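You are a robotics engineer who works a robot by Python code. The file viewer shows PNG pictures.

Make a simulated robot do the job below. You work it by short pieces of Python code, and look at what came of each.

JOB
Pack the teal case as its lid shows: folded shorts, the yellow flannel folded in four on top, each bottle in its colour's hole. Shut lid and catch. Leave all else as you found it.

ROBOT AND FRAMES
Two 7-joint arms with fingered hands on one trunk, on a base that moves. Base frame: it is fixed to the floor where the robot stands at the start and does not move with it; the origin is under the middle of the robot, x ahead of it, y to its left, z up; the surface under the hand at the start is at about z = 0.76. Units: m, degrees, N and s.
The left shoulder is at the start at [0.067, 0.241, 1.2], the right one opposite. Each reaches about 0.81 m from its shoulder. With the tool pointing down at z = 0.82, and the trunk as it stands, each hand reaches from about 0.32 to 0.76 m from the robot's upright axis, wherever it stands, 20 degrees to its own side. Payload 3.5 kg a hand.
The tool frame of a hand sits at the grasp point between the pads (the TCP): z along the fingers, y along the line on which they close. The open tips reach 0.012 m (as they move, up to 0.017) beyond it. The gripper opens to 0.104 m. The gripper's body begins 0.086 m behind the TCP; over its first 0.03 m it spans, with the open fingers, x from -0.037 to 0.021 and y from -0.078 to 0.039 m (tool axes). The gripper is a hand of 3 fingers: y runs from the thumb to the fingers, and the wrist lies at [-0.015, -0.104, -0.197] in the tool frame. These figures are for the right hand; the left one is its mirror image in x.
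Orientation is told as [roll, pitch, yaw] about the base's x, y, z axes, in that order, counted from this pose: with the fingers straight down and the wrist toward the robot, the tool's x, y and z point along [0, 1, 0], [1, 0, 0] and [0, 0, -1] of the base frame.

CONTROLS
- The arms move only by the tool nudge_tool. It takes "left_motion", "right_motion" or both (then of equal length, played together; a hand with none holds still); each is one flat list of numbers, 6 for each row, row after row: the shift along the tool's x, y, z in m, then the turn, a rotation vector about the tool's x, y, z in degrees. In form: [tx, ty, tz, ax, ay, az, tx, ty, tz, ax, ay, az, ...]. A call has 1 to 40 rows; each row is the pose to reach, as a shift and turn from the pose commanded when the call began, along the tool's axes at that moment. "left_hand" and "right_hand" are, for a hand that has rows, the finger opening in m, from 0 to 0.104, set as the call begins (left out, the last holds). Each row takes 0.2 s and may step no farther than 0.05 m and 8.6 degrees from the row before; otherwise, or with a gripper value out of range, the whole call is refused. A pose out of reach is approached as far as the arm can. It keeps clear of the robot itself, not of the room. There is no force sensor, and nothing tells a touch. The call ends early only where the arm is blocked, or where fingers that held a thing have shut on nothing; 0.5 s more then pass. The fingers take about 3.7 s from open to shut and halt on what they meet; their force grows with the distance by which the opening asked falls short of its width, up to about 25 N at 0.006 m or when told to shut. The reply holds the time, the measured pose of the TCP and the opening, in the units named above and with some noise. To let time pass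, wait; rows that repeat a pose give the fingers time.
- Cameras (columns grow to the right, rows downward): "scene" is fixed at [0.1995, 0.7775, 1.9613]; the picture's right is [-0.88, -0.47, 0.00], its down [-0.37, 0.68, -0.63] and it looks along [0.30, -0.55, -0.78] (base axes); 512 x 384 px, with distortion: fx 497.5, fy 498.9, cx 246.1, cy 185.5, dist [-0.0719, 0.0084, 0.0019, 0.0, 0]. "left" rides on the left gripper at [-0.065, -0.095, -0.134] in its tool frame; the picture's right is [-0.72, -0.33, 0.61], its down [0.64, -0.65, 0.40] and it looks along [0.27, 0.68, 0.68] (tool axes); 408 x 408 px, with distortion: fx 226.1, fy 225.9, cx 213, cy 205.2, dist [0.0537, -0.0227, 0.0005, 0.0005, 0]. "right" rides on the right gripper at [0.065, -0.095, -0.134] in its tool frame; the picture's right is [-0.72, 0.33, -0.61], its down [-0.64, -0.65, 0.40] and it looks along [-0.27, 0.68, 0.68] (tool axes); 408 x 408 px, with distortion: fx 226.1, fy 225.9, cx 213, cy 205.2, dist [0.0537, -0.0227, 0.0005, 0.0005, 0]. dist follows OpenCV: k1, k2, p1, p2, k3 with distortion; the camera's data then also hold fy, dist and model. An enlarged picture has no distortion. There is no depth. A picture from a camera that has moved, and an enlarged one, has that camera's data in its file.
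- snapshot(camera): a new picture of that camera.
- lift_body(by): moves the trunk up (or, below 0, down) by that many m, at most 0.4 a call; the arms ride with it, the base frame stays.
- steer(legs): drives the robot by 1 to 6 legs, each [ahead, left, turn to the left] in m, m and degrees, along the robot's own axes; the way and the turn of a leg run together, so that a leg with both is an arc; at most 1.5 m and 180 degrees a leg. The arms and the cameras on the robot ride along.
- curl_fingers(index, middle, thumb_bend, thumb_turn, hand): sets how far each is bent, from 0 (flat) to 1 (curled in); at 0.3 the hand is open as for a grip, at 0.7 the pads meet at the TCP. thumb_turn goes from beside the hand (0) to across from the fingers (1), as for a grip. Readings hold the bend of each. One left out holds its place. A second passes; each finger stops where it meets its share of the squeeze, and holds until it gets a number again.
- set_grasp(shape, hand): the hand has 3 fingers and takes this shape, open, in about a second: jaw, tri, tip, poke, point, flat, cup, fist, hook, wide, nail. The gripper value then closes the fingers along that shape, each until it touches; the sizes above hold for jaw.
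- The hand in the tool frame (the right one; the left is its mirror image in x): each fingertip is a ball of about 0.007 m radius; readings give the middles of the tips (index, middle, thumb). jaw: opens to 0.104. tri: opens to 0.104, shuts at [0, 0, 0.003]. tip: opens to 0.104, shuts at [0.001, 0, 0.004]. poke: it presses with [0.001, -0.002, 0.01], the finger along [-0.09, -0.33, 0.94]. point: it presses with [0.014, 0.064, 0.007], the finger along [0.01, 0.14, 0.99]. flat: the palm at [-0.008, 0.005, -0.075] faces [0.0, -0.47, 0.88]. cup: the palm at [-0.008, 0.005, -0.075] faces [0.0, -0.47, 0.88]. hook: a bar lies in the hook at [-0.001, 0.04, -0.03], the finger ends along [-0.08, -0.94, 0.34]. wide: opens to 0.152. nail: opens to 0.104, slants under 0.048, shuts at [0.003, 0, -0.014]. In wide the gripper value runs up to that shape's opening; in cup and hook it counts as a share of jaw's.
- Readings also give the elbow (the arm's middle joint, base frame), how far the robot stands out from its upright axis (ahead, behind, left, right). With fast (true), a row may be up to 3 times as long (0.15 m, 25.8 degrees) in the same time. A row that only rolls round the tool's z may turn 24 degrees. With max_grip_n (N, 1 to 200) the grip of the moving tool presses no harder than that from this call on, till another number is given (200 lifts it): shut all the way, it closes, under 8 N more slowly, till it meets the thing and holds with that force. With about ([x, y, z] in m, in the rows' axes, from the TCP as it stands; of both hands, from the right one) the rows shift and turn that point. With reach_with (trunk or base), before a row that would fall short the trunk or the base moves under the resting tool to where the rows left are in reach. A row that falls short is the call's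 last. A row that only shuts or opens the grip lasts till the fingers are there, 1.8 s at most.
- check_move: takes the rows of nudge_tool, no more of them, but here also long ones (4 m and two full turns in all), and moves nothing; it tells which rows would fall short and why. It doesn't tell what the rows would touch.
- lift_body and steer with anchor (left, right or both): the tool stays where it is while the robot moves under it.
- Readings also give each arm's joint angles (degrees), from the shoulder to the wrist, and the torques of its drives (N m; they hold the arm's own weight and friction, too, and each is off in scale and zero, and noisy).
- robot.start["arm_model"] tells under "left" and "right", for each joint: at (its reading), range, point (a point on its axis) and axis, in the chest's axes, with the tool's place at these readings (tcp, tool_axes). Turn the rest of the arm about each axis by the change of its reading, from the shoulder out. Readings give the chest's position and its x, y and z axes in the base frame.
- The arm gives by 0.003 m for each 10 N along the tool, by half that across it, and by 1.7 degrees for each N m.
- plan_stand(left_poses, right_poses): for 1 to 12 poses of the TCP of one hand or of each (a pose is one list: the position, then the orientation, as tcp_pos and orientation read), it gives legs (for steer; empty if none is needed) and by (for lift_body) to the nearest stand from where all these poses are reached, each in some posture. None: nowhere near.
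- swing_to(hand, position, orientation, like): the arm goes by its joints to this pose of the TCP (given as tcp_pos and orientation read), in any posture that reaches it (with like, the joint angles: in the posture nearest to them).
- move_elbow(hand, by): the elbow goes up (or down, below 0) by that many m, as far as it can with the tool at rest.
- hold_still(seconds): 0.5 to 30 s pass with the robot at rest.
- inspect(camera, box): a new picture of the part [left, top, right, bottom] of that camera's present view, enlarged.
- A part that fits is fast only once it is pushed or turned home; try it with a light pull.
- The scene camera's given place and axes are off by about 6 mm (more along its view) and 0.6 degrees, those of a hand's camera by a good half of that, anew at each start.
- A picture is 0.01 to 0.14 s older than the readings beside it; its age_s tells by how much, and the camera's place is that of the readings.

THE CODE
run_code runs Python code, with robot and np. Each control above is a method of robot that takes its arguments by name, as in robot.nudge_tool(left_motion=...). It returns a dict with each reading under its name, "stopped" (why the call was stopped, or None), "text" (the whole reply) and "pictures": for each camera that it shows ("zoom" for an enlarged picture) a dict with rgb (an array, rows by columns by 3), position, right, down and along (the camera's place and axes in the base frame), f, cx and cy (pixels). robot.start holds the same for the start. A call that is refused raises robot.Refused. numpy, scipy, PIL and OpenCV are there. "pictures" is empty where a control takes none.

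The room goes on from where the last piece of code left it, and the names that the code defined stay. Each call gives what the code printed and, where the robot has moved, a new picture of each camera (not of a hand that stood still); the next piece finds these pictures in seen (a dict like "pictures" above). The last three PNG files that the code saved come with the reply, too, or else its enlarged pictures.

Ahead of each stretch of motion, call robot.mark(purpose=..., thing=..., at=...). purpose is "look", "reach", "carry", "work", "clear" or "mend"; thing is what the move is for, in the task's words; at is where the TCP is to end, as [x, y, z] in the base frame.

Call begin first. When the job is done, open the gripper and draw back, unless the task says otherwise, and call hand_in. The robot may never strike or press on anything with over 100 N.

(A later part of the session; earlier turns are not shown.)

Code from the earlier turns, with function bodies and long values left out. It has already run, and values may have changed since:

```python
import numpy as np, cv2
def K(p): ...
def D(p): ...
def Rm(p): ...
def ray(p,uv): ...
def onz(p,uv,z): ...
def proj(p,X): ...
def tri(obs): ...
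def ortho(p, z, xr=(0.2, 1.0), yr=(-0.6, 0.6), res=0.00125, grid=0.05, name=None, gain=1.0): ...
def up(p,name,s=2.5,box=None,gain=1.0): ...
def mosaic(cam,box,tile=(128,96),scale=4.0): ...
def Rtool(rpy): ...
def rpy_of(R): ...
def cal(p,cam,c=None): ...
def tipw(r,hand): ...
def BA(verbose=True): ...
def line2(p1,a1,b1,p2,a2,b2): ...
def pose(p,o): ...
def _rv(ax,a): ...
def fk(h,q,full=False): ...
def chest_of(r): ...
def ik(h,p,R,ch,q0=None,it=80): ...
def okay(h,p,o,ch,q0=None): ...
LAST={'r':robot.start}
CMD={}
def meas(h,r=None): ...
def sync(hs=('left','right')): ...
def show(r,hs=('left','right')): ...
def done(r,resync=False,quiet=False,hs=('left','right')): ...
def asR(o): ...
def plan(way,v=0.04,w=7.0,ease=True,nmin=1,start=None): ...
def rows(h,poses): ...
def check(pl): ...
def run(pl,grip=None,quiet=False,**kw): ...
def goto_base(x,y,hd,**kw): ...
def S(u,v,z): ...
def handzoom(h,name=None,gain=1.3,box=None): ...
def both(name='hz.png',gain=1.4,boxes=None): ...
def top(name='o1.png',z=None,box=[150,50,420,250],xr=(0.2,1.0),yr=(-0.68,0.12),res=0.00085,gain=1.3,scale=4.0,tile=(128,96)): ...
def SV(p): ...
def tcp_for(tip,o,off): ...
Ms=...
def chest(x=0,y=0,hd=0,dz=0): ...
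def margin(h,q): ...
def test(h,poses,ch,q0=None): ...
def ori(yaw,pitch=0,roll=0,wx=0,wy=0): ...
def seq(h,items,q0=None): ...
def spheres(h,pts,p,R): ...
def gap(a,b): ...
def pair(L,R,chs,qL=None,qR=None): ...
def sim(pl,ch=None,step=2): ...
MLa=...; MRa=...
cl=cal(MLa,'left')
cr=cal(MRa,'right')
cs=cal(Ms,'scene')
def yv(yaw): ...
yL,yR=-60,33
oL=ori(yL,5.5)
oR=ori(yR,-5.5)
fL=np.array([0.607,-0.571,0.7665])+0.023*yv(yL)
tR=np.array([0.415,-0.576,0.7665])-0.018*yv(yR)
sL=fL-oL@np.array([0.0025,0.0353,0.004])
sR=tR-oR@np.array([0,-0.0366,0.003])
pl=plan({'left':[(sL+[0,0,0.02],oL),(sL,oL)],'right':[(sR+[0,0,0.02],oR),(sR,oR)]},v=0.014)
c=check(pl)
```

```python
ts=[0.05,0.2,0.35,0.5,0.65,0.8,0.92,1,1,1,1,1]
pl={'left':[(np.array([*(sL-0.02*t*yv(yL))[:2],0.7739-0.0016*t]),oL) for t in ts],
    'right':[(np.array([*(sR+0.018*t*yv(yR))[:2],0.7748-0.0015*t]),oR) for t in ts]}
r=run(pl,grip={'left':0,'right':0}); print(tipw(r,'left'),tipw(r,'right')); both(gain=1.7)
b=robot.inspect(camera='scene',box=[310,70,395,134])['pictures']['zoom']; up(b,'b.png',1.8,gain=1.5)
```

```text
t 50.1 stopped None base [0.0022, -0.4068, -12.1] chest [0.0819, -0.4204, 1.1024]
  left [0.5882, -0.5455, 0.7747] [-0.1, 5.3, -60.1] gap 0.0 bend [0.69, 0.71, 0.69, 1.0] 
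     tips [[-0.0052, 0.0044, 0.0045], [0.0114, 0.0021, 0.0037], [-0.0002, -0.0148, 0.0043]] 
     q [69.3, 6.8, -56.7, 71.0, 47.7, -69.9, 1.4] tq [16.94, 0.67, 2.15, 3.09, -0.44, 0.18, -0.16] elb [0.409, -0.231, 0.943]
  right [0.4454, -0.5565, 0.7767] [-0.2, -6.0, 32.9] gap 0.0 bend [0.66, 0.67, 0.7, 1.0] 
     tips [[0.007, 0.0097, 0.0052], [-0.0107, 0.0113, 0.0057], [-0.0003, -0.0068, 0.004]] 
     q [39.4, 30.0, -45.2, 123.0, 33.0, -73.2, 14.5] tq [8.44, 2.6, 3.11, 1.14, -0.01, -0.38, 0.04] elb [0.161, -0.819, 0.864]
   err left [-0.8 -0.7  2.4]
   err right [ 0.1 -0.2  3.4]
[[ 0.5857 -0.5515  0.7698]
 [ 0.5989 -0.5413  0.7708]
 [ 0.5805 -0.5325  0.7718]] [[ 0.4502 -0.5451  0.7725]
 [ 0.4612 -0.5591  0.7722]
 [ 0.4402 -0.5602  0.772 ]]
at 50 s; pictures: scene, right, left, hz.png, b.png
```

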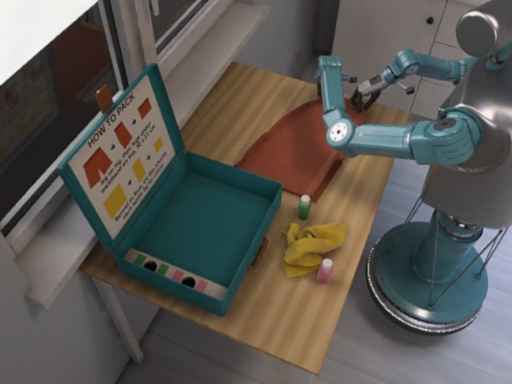

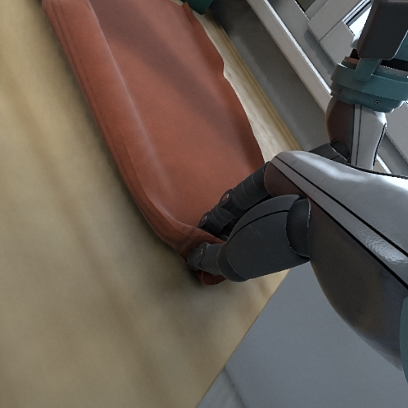

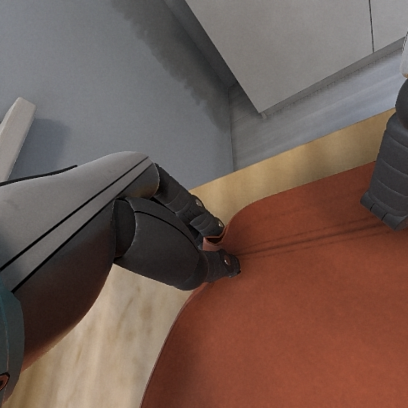

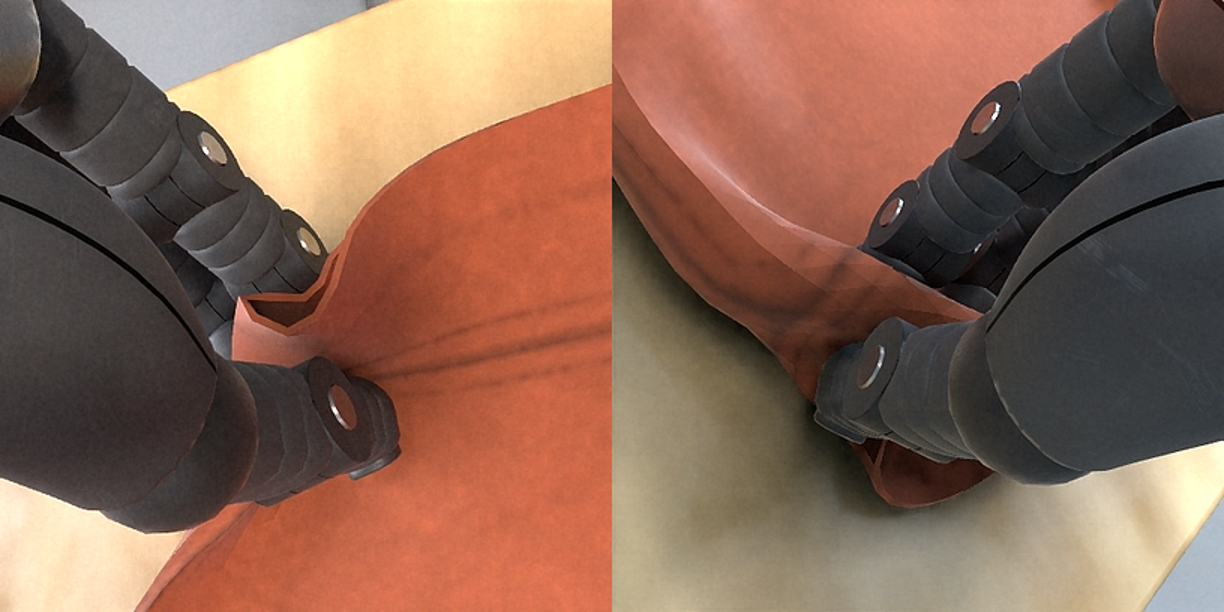

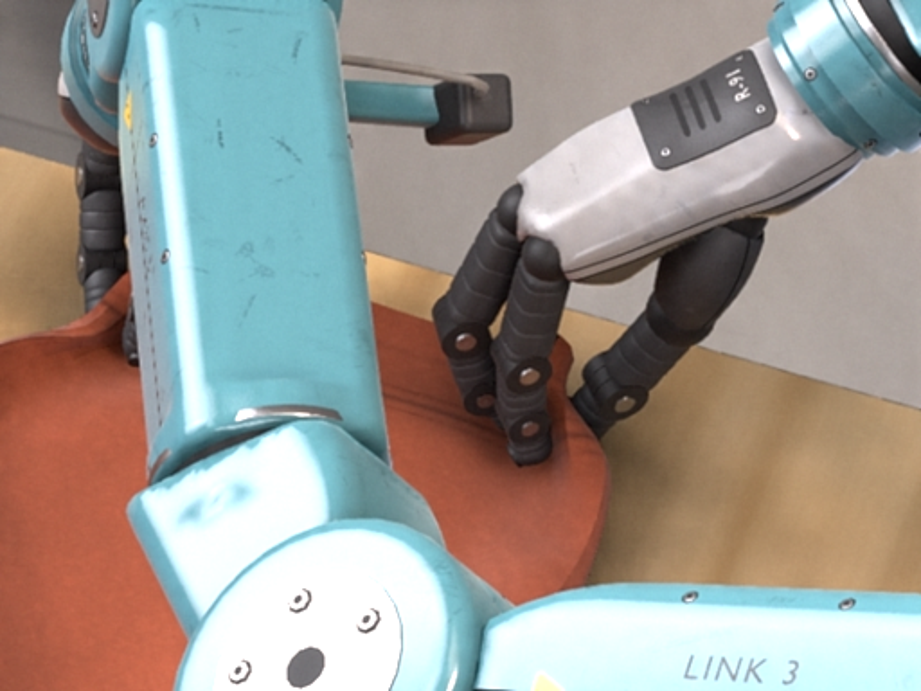

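```python
robot.mark(purpose='work',thing='shorts',at=[0.592,-0.55,0.825])
pl=plan({'left':[((0.593,-0.546,0.825),ori(-62,2))],'right':[((0.441,-0.556,0.825),ori(37,-2))]},v=0.014)
r=run(pl); both(gain=1.7,boxes=[[130,150,330,350],[100,150,300,350]])
b=robot.inspect(camera='scene',box=[290,60,395,150])['pictures']['zoom']; up(b,'b.png',1.8,gain=1.5)
```

```text
t 52.0 stopped None base [0.0022, -0.4068, -12.1] chest [0.0829, -0.4206, 1.1023]
  left [0.591, -0.5467, 0.8245] [0.0, 2.2, -62.0] gap 0.0 bend [0.69, 0.71, 0.68, 1.0] 
     tips [[-0.0056, 0.004, 0.0048], [0.0107, 0.0033, 0.0048], [-0.0012, -0.0147, 0.0044]] 
     q [72.0, 8.6, -54.0, 76.5, 50.2, -73.2, 1.2] tq [21.82, 1.44, 3.65, 3.84, -0.98, 0.8, -0.19] elb [0.417, -0.223, 0.957]
  right [0.4433, -0.5569, 0.8253] [-0.2, -2.2, 36.8] gap 0.0 bend [0.66, 0.68, 0.7, 1.0] 
     tips [[0.0067, 0.0093, 0.0059], [-0.0114, 0.0104, 0.0044], [-0.0001, -0.0069, 0.0035]] 
     q [48.2, 28.3, -43.8, 124.7, 42.5, -84.3, 14.2] tq [11.75, 1.44, 4.3, 2.29, 0.89, -0.37, 0.13] elb [0.198, -0.819, 0.885]
   err left [-2.  -0.7 -0.5]
   err right [ 2.3 -0.9  0.3]
at 52 s; pictures: scene, right, left, hz.png, b.png
```

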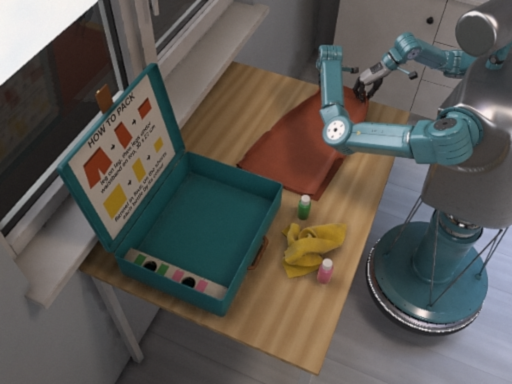

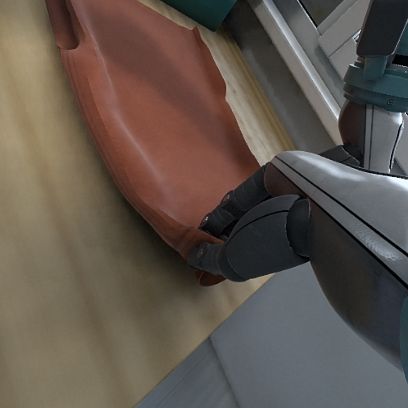

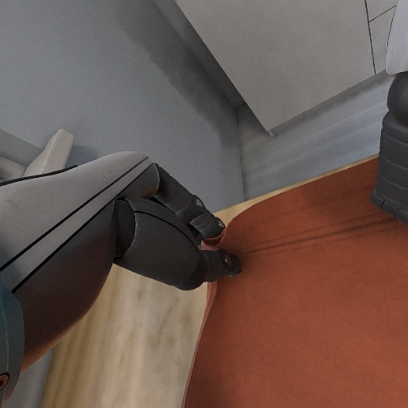

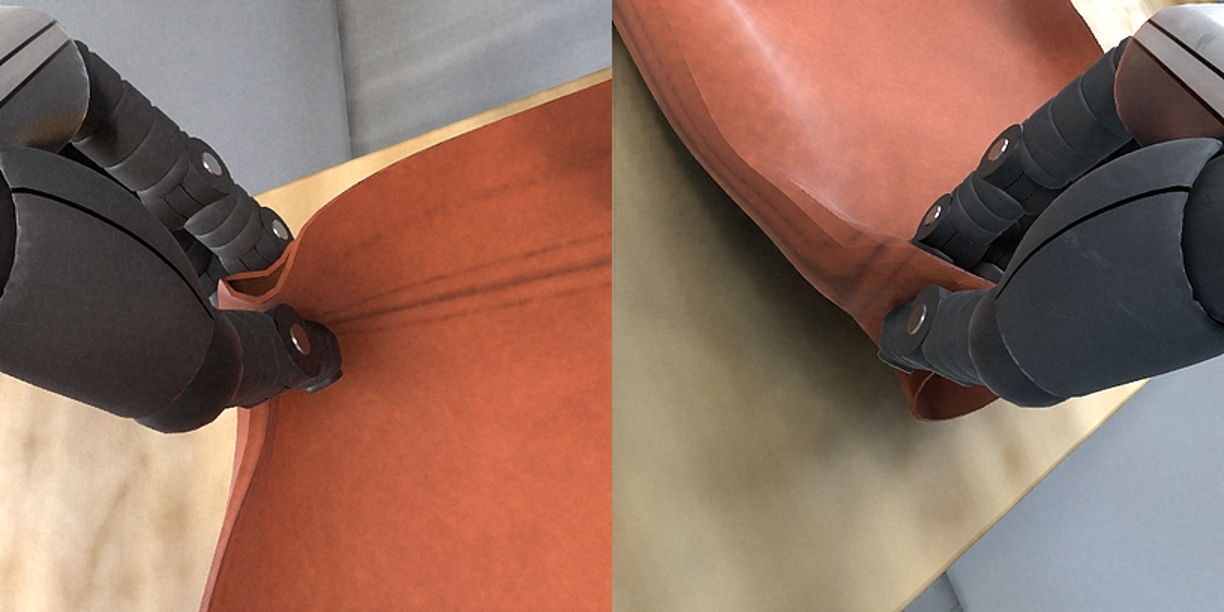

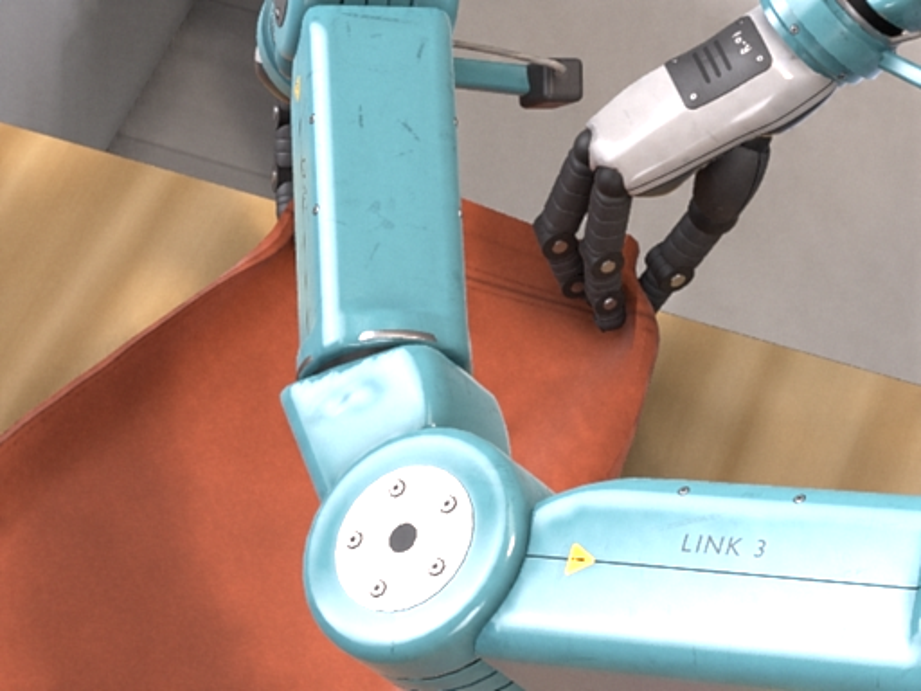

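```python
robot.mark(purpose='work',thing='shorts',at=[0.588,-0.53,0.975])
pl=plan({'left':[((0.588,-0.545,0.89),ori(-68,0)),((0.587,-0.525,0.975),ori(-78,0))],'right':[((0.447,-0.553,0.89),ori(48,0)),((0.447,-0.533,0.975),ori(60,0))]},v=0.022)
sim(pl); c=check(pl)
if 'short' not in c['text']:
    r=run(pl); both(gain=1.7,boxes=[[130,150,330,350],[100,150,300,350]])
    M=top()
```

```text
min gap 0.039 at 0 elbow z min {'left': np.float64(0.961), 'right': np.float64(0.89)}
9 rows: every row is in reach
left fingertips at the last pose, as now bent (base frame): [[0.582, -0.531, 0.97], [0.598, -0.526, 0.97], [0.583, -0.511, 0.971]]
right fingertips at the last pose, as now bent (base frame): [[0.446, -0.522, 0.97], [0.462, -0.53, 0.971], [0.443, -0.539, 0.972]]
t 54.5 stopped None base [0.0022, -0.4068, -12.1] chest [0.0829, -0.4206, 1.1022]
  left [0.5869, -0.5248, 0.9753] [-0.1, -0.1, -77.8] gap 0.0 bend [0.69, 0.71, 0.68, 1.0] 
     tips [[-0.0056, 0.004, 0.0048], [0.0107, 0.0033, 0.0048], [-0.0012, -0.0147, 0.0044]] 
     q [86.0, 9.7, -44.8, 76.3, 68.3, -87.9, -13.1] tq [20.75, 0.17, 3.25, 3.76, -0.04, 0.42, -0.07] elb [0.445, -0.22, 1.029]
  right [0.4468, -0.5335, 0.9758] [-0.1, 0.1, 60.2] gap 0.0 bend [0.66, 0.69, 0.7, 1.0] 
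     tips [[0.0067, 0.0093, 0.0059], [-0.0112, 0.0084, 0.0045], [0.0015, -0.0069, 0.0049]] 
     q [73.9, 19.1, -38.0, 114.1, 72.8, -99.7, 2.2] tq [16.28, 0.42, 6.11, 0.94, 0.15, 0.43, 0.07] elb [0.295, -0.795, 0.976]
   err left [-0.1  0.2  0.3]
   err right [-0.2 -0.5  0.8]
at 55 s; pictures: scene, right, left, hz.png, o1.png
```

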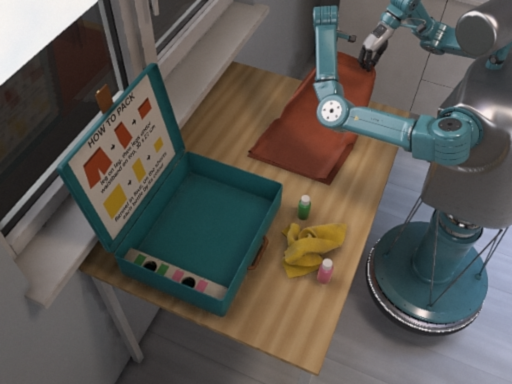

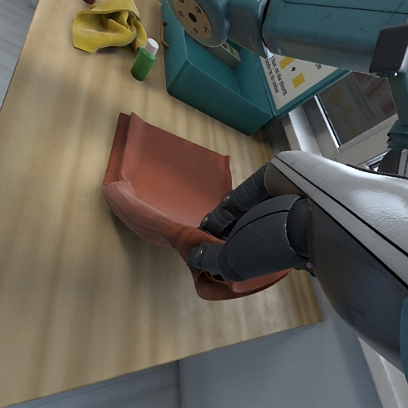

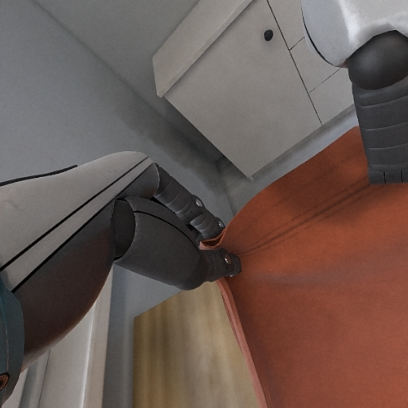

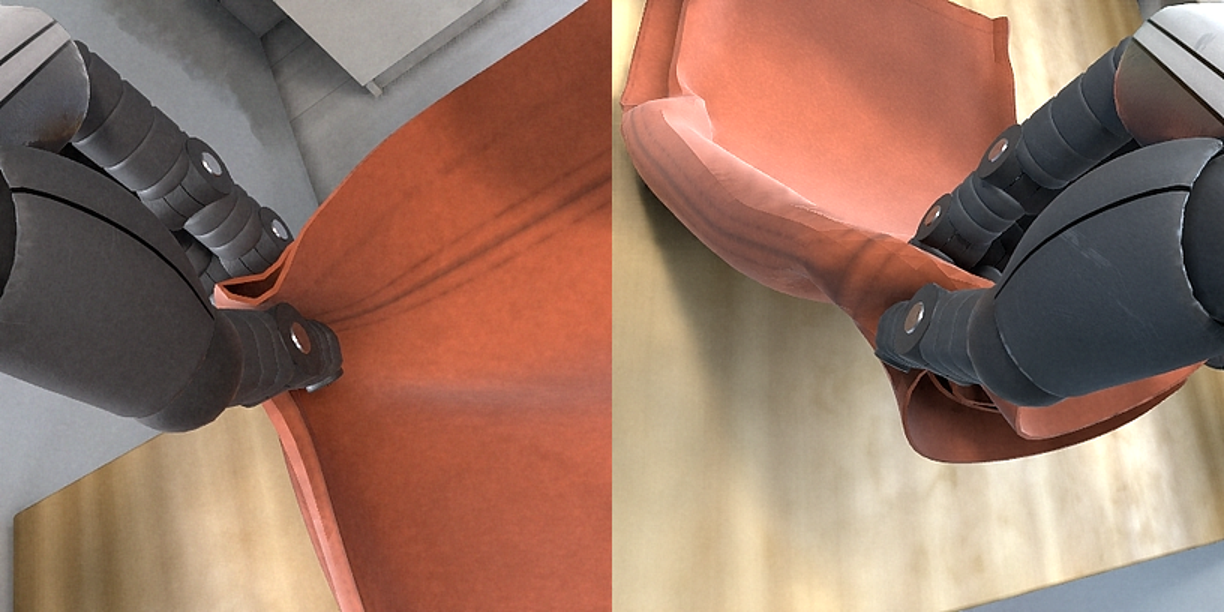

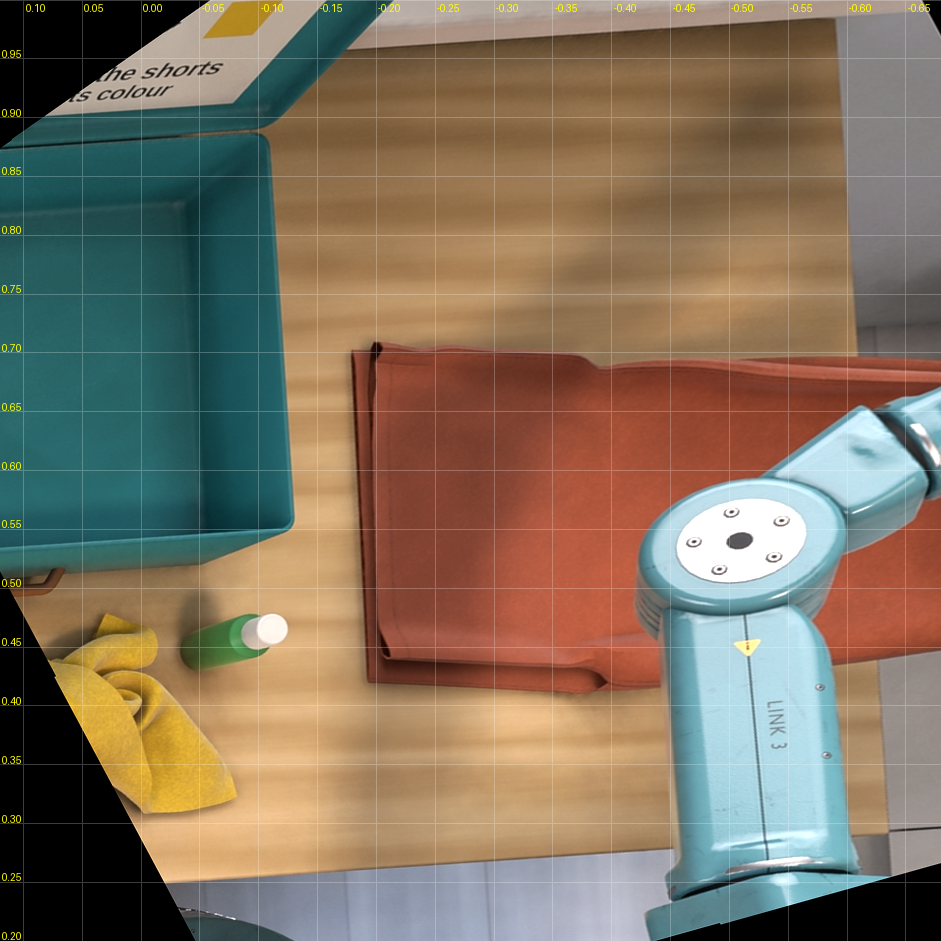

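```python
c2=chest(0.0,-0.215,-12,-0.1)
pair([((0.585,-0.335,0.975),ori(-78)),((0.585,-0.27,0.90),ori(-90,wx=-10)),((0.585,-0.235,0.815),ori(-100,wx=-20))],
     [((0.445,-0.343,0.975),ori(60)),((0.445,-0.277,0.90),ori(72,wx=-10)),((0.445,-0.242,0.815),ori(82,wx=-20))],[c2]*3,LAST['r']['left_joint angles'],LAST['r']['right_joint angles'])
robot.mark(purpose='work',thing='shorts',at=[0.585,-0.235,0.815])
r=goto_base(0.0,-0.215,-12.1)
pl=plan({'left':[((0.585,-0.275,0.905),ori(-90,wx=-10)),((0.585,-0.240,0.82),ori(-100,wx=-20))],'right':[((0.446,-0.282,0.905),ori(72,wx=-10)),((0.446,-0.247,0.82),ori(82,wx=-20))]},v=0.022,w=5)
sim(pl); c=check(pl)
if 'short' not in c['text']:
    r=run(pl); both(gain=1.7,boxes=[[130,150,330,350],[100,150,300,350]])
    M=top(z=0.77)
```

```text
L ok(el76 m27 ez1.03) ok(el83 m34 ez0.96) ok(el75 m38 ez0.92)
  R ok(el113 m16 ez0.98) ok(el105 m18 ez0.96) ok(el91 m21 ez0.95)
  gap [0.056 0.076 0.077]
t 56.8 stopped None base [-0.0006, -0.218, -12.0] chest [0.0795, -0.2301, 1.1023]
  left [0.5833, -0.3355, 0.975] [-0.2, -0.2, -77.8] gap 0.0 bend [0.69, 0.71, 0.68, 1.0] 
     tips [[-0.0056, 0.004, 0.0048], [0.0107, 0.0033, 0.0048], [-0.0012, -0.0147, 0.0044]] 
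     q [86.0, 9.6, -44.8, 76.3, 68.2, -87.8, -13.1] tq [21.69, -0.33, 3.07, 3.21, -0.08, 0.42, -0.13] elb [0.442, -0.03, 1.029]
  right [0.4436, -0.3435, 0.9756] [-0.1, 0.1, 60.1] gap 0.0 bend [0.66, 0.69, 0.7, 1.0] 
     tips [[0.0067, 0.0093, 0.0059], [-0.0112, 0.0084, 0.0045], [0.0015, -0.0069, 0.0049]] 
     q [73.9, 19.1, -38.0, 114.0, 72.8, -99.7, 2.1] tq [15.93, 0.54, 5.98, 0.72, 0.16, 0.47, 0.11] elb [0.291, -0.605, 0.976]
min gap 0.058 at 0 elbow z min {'left': np.float64(0.916), 'right': np.float64(0.953)}
10 rows: every row is in reach
left fingertips at the last pose, as now bent (base frame): [[0.578, -0.245, 0.817], [0.595, -0.246, 0.817], [0.587, -0.228, 0.812]]
right fingertips at the last pose, as now bent (base frame): [[0.441, -0.24, 0.812], [0.458, -0.242, 0.814], [0.444, -0.255, 0.819]]
t 59.3 stopped None base [0.0007, -0.2168, -12.1] chest [0.0792, -0.2297, 1.1028]
  left [0.5847, -0.2394, 0.8203] [3.6, -19.5, -100.7] gap 0.0 bend [0.68, 0.71, 0.68, 1.0] 
     tips [[-0.0056, 0.004, 0.0048], [0.0107, 0.0033, 0.0048], [-0.0022, -0.0124, 0.0045]] 
     q [58.0, 23.9, -32.1, 75.9, 89.4, -77.4, -64.9] tq [19.2, 3.58, 2.61, 4.84, 0.16, 0.49, -0.12] elb [0.382, 0.062, 0.916]
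  right [0.4464, -0.2464, 0.8203] [-3.0, 19.9, 81.4] gap 0.0 bend [0.66, 0.7, 0.7, 1.0] 
     tips [[0.0055, 0.0091, 0.0055], [-0.0101, 0.0089, 0.0035], [0.0015, -0.0069, 0.0049]] 
     q [76.4, 3.3, -69.9, 91.8, 64.4, -90.1, -15.1] tq [16.17, -1.16, 6.93, 1.89, 0.51, -0.11, 0.16] elb [0.32, -0.517, 0.972]
   err left [-0.3  0.6  0.3]
   err right [0.4 0.6 0.3]
at 59 s; pictures: scene, right, left, hz.png, o1.png
```

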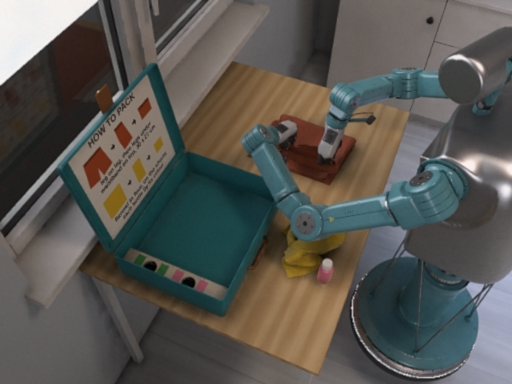

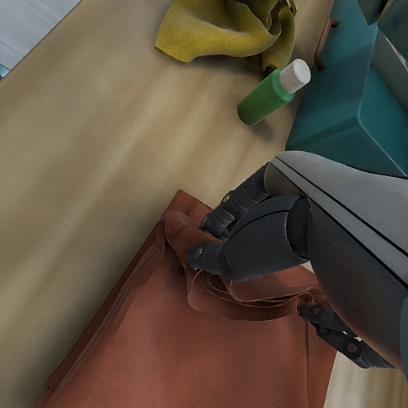

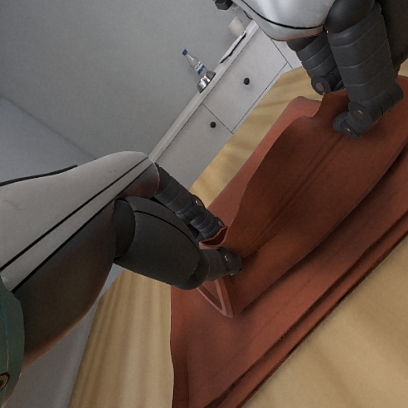

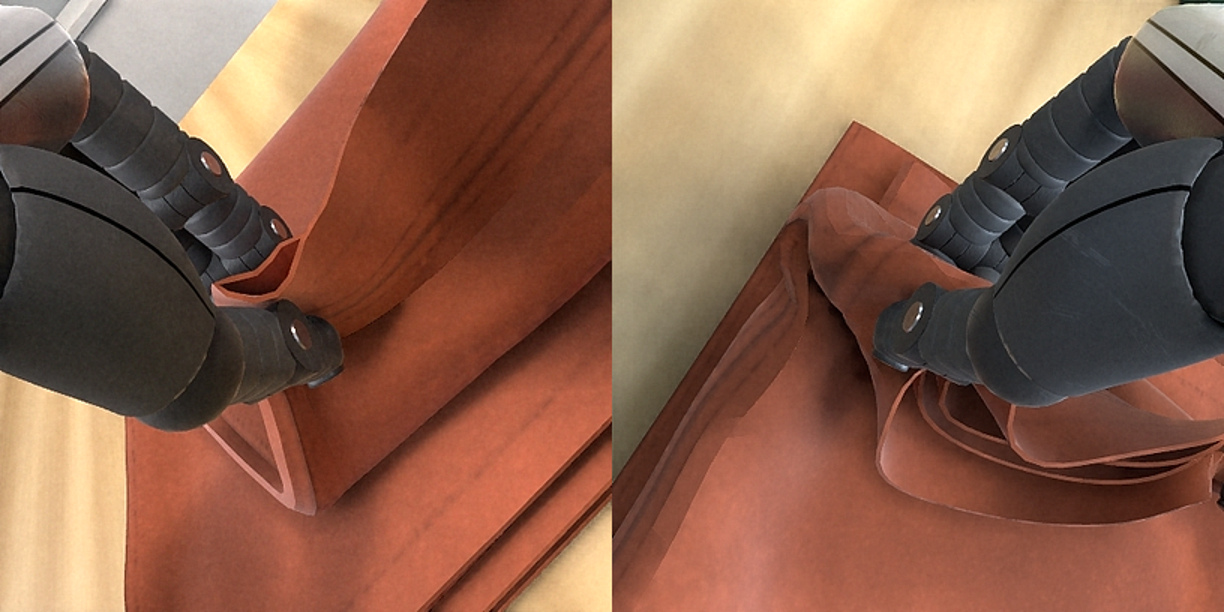

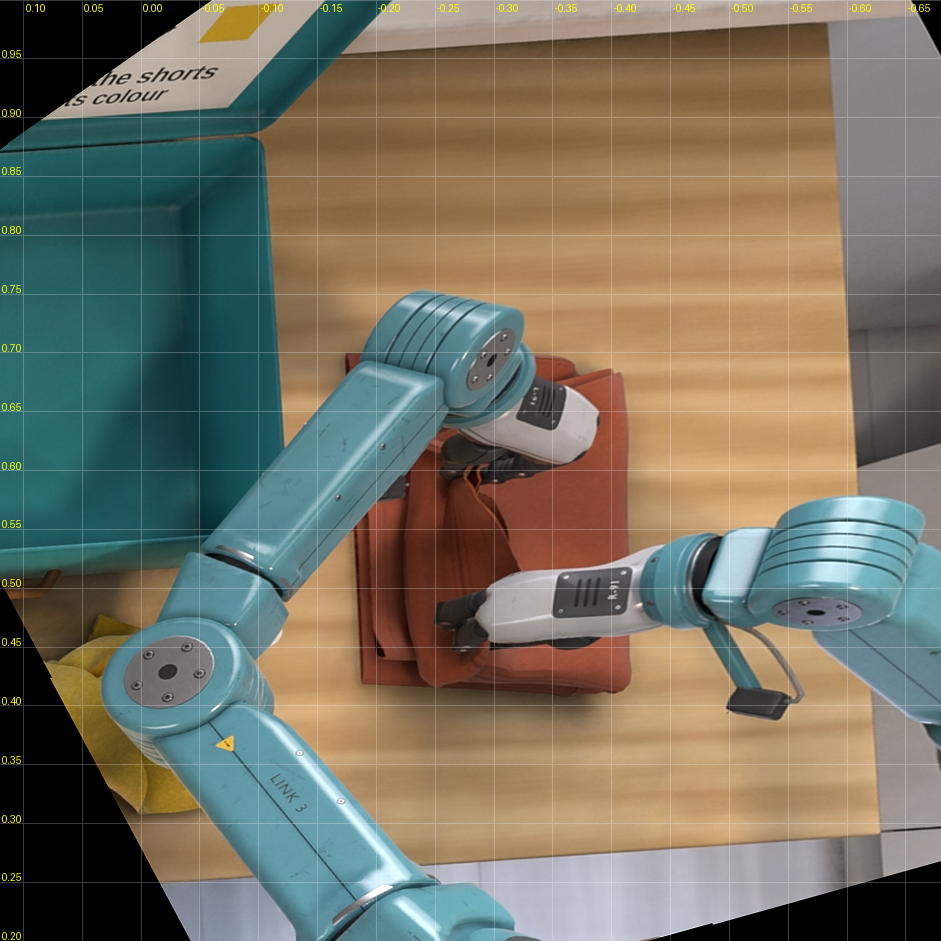

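```python
robot.mark(purpose='mend',thing='shorts',at=[0.585,-0.228,0.82])
p1=plan({'left':[((0.585,-0.305,0.90),ori(-95,wx=-18)),((0.585,-0.392,0.965),ori(-88,wx=-15))],'right':[((0.446,-0.312,0.90),ori(78,wx=-18)),((0.446,-0.399,0.965),ori(72,wx=-15))]},v=0.028,w=5)
sim(p1); c=check(p1)
if 'short' not in c['text']:
    r=run(p1,quiet=True)
    M=top(z=0.77)
```

```text
min gap 0.072 at 9 elbow z min {'left': np.float64(0.919), 'right': np.float64(0.975)}
10 rows: every row is in reach
left fingertips at the last pose, as now bent (base frame): [[0.579, -0.399, 0.961], [0.596, -0.396, 0.961], [0.582, -0.381, 0.958]]
right fingertips at the last pose, as now bent (base frame): [[0.444, -0.391, 0.958], [0.458, -0.396, 0.961], [0.443, -0.407, 0.963]]
   err left [-0.2  0.5 -0.3]
   err right [0.  0.4 0. ]
at 62 s; pictures: scene, right, left, o1.png
```

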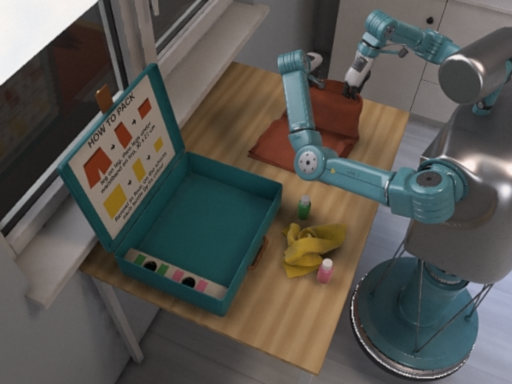

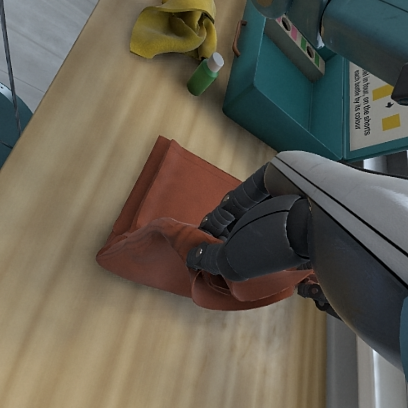

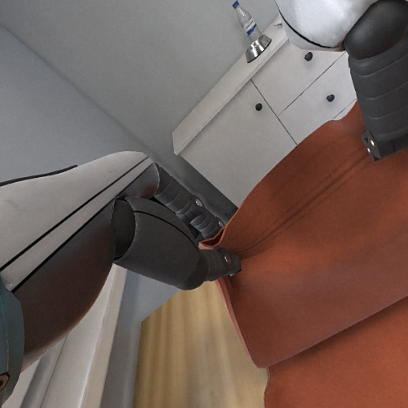

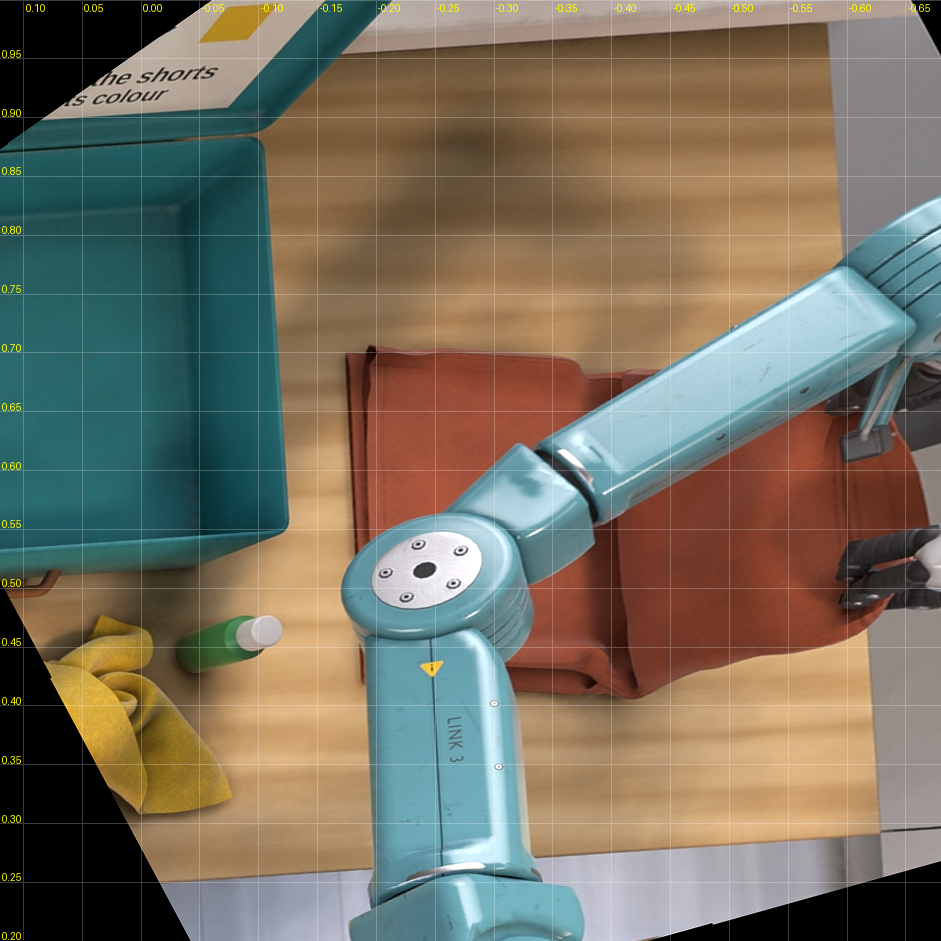

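```python
MRa=mosaic('right',[60,110,330,330],tile=(100,100),scale=4); up(MRa,'mr.png',1,gain=1.6)
cr=cal(MRa,'right'); Rp=cal(seen['right'],'right')
for z in (0.765,0.775): print(z,'apex',onz(Rp,(96,261),z)[:2],'hem corner',onz(Rp,(160,136),z)[:2],'back edge',onz(Rp,(150,289),z)[:2])
MLa=mosaic('left',[150,130,408,408],tile=(110,110),scale=3.3); up(MLa,'ml.png',1,gain=1.7)
```

```text
0.765 apex [ 0.409  -0.4209] hem corner [ 0.4217 -0.197 ] back edge [ 0.4943 -0.4382]
0.775 apex [ 0.4075 -0.4212] hem corner [ 0.4199 -0.2037] back edge [ 0.4904 -0.438 ]
at 62 s; pictures: mr.png, ml.png
```

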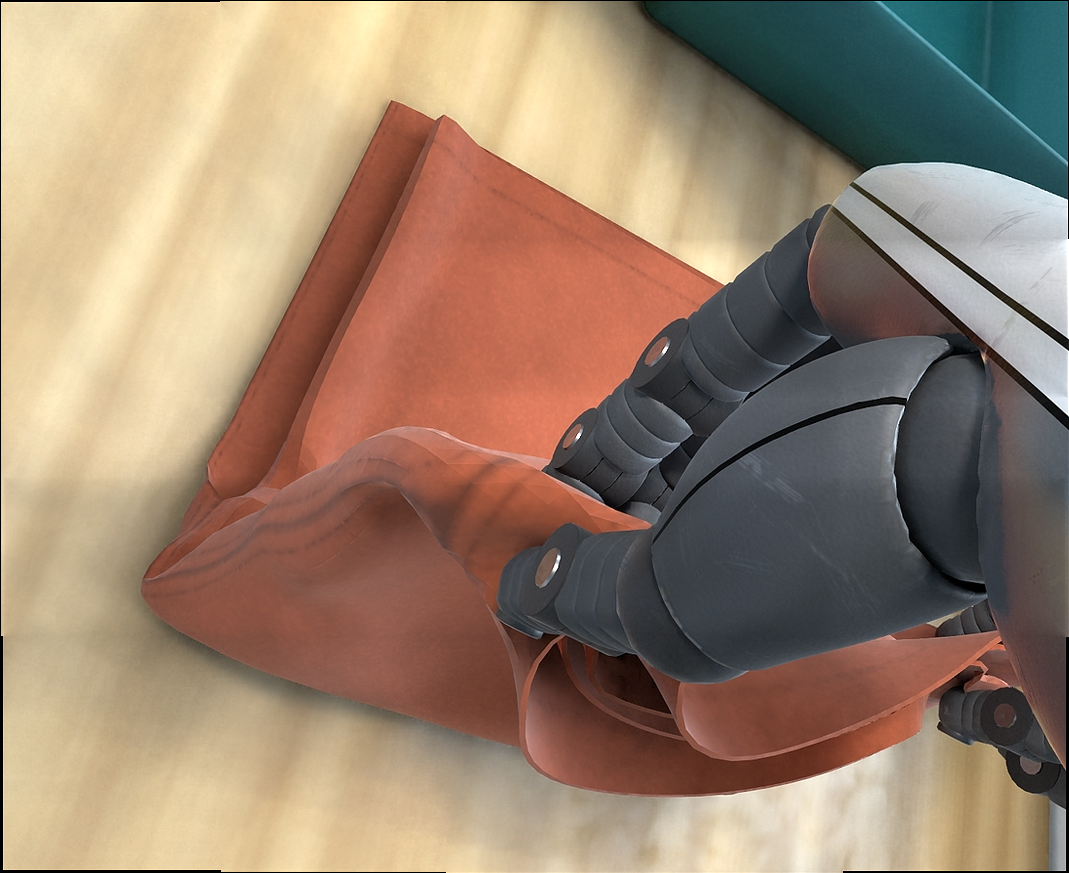

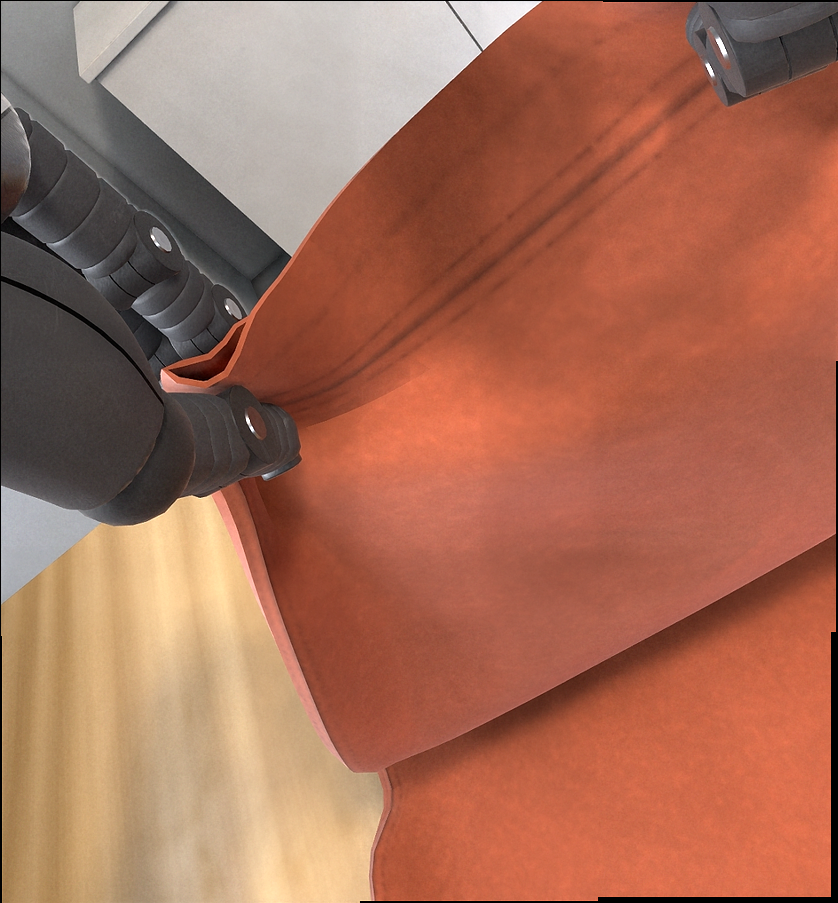

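```python
robot.mark(purpose='work',thing='shorts',at=[0.585,-0.215,0.815])
p1=plan({'left':[((0.585,-0.32,0.92),ori(-94,wx=-20)),((0.585,-0.258,0.865),ori(-98,wx=-23)),((0.585,-0.215,0.815),ori(-100,wx=-25))],
         'right':[((0.446,-0.327,0.92),ori(77,wx=-20)),((0.446,-0.265,0.865),ori(81,wx=-25)),((0.446,-0.222,0.815),ori(84,wx=-28))]},v=0.025,w=5)
sim(p1); c=check(p1)
if 'short' not in c['text']:
    r=run(p1); both(gain=1.7,boxes=[[130,150,380,400],[60,130,330,400]])
    M=top(z=0.77)
```

```text
min gap 0.073 at 0 elbow z min {'left': np.float64(0.905), 'right': np.float64(0.998)}
11 rows: every row is in reach
left fingertips at the last pose, as now bent (base frame): [[0.578, -0.221, 0.812], [0.595, -0.222, 0.813], [0.586, -0.205, 0.806]]
right fingertips at the last pose, as now bent (base frame): [[0.442, -0.216, 0.806], [0.457, -0.218, 0.809], [0.444, -0.23, 0.815]]
t 64.9 stopped None base [0.0007, -0.2168, -12.1] chest [0.079, -0.2297, 1.103]
  left [0.5844, -0.2142, 0.8148] [4.8, -24.5, -100.8] gap 0.0 bend [0.68, 0.71, 0.68, 1.0] 
     tips [[-0.0056, 0.004, 0.0048], [0.0107, 0.0033, 0.0048], [-0.0014, -0.0129, 0.0038]] 
     q [53.2, 25.9, -26.5, 76.0, 93.6, -78.0, -71.0] tq [19.35, 4.58, 2.92, 4.79, 0.35, 0.4, -0.18] elb [0.367, 0.078, 0.904]
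  right [0.4465, -0.2211, 0.8154] [-3.4, 27.9, 83.3] gap 0.0 bend [0.66, 0.7, 0.7, 1.0] 
     tips [[0.0055, 0.0091, 0.0055], [-0.0101, 0.0089, 0.0035], [0.0015, -0.0069, 0.0049]] 
     q [88.4, -4.2, -84.6, 82.0, 73.7, -84.7, -12.0] tq [16.83, -0.84, 7.76, 0.95, 0.6, 0.02, 0.12] elb [0.342, -0.48, 1.026]
   err left [-0.6  0.8 -0.2]
   err right [0.5 0.9 0.4]
at 65 s; pictures: scene, right, left, hz.png, o1.png
```

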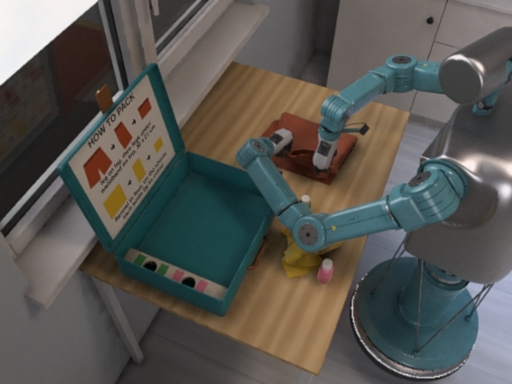

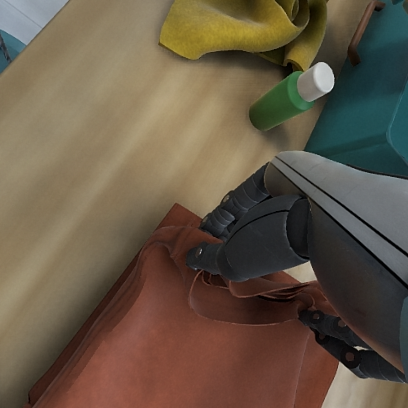

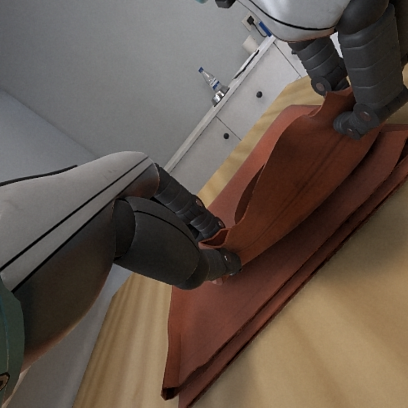

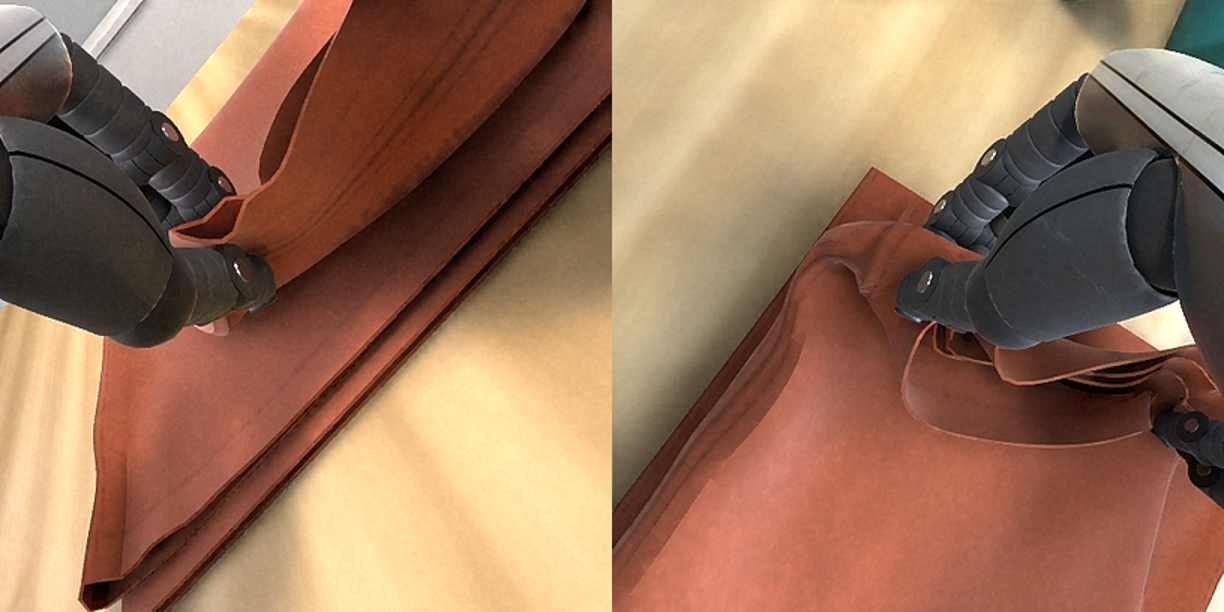

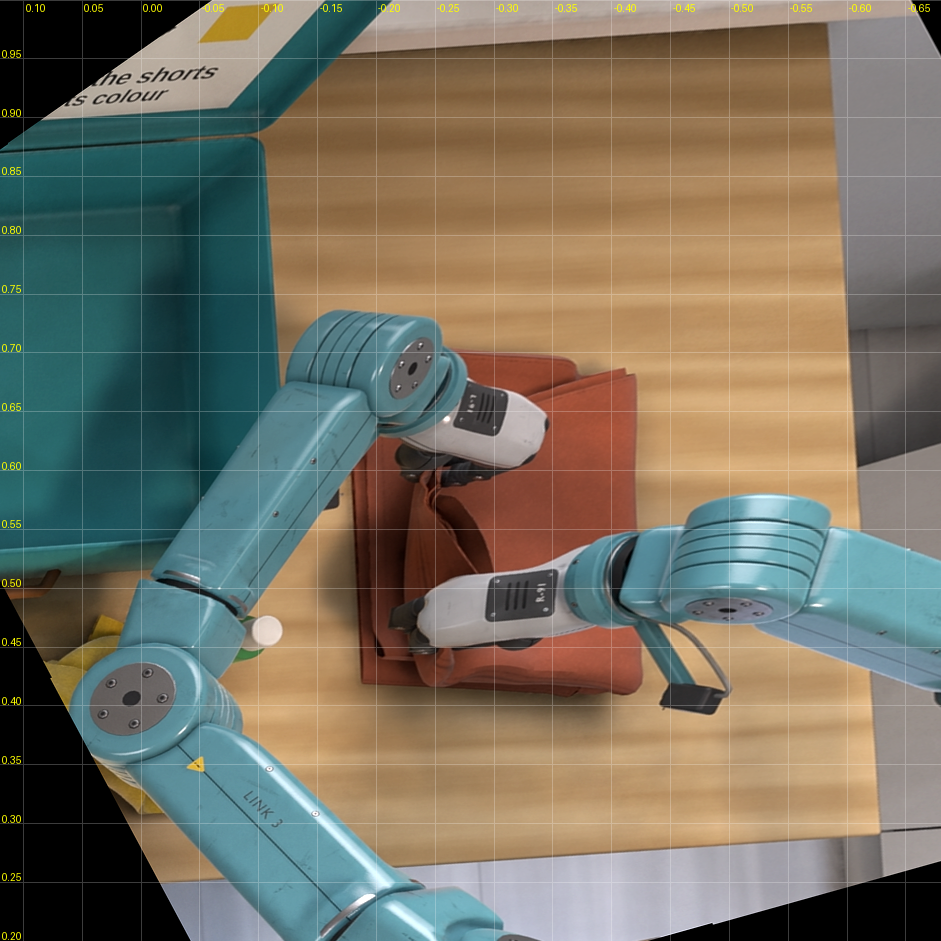

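```python
robot.mark(purpose='clear',thing='shorts',at=[0.58,-0.175,0.875])
p1=plan({'left':[((0.578,-0.19,0.816),ori(-98,wx=-12)),((0.572,-0.165,0.82),ori(-95,wx=-6)),((0.58,-0.175,0.875),ori(-92,wx=-3))],
         'right':[((0.45,-0.196,0.815),ori(80,wx=-15)),((0.45,-0.172,0.818),ori(75,wx=-8)),((0.44,-0.185,0.875),ori(65,wx=-3))]},v=0.016,w=4)
p1={h:[CMD[h]]*5+p1[h] for h in p1}
sim(p1); c=check(p1)
if 'short' not in c['text']:
    r=run(p1,grip={'left':0.045,'right':0.045})
    M=top(z=0.775)
```

```text
min gap 0.060 at 11 elbow z min {'left': np.float64(0.905), 'right': np.float64(0.993)}
17 rows: every row is in reach
left fingertips at the last pose, as now bent (base frame): [[0.574, -0.18, 0.87], [0.591, -0.179, 0.87], [0.579, -0.162, 0.871]]
right fingertips at the last pose, as now bent (base frame): [[0.439, -0.175, 0.87], [0.453, -0.183, 0.872], [0.436, -0.192, 0.871]]
t 69.5 stopped None base [0.0007, -0.2168, -12.1] chest [0.0795, -0.23, 1.1019]
  left [0.5801, -0.1748, 0.875] [0.3, -3.0, -92.2] gap 0.0458 bend [0.53, 0.53, 0.52, 1.0] 
     tips [[-0.0061, 0.0296, 0.0038], [0.0109, 0.0298, 0.0039], [0.0, -0.0315, 0.0031]] 
     q [65.5, 32.4, -34.8, 88.7, 82.5, -87.9, -42.1] tq [18.0, 2.82, 3.08, 3.72, 0.28, 0.24, -0.05] elb [0.398, 0.1, 0.956]
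  right [0.4402, -0.1854, 0.875] [-1.2, 2.6, 64.9] gap 0.0462 bend [0.52, 0.52, 0.52, 1.0] 
     tips [[0.0064, 0.0307, 0.004], [-0.0105, 0.0296, 0.0044], [0.0005, -0.0318, 0.0022]] 
     q [86.7, 7.0, -77.1, 102.1, 66.3, -70.6, 14.7] tq [17.29, -0.59, 8.87, 0.42, -0.15, 0.46, 0.07] elb [0.333, -0.539, 1.018]
   err left [0.1 0.2 0. ]
   err right [ 0.2 -0.4  0. ]
at 70 s; pictures: scene, right, left, o1.png
```

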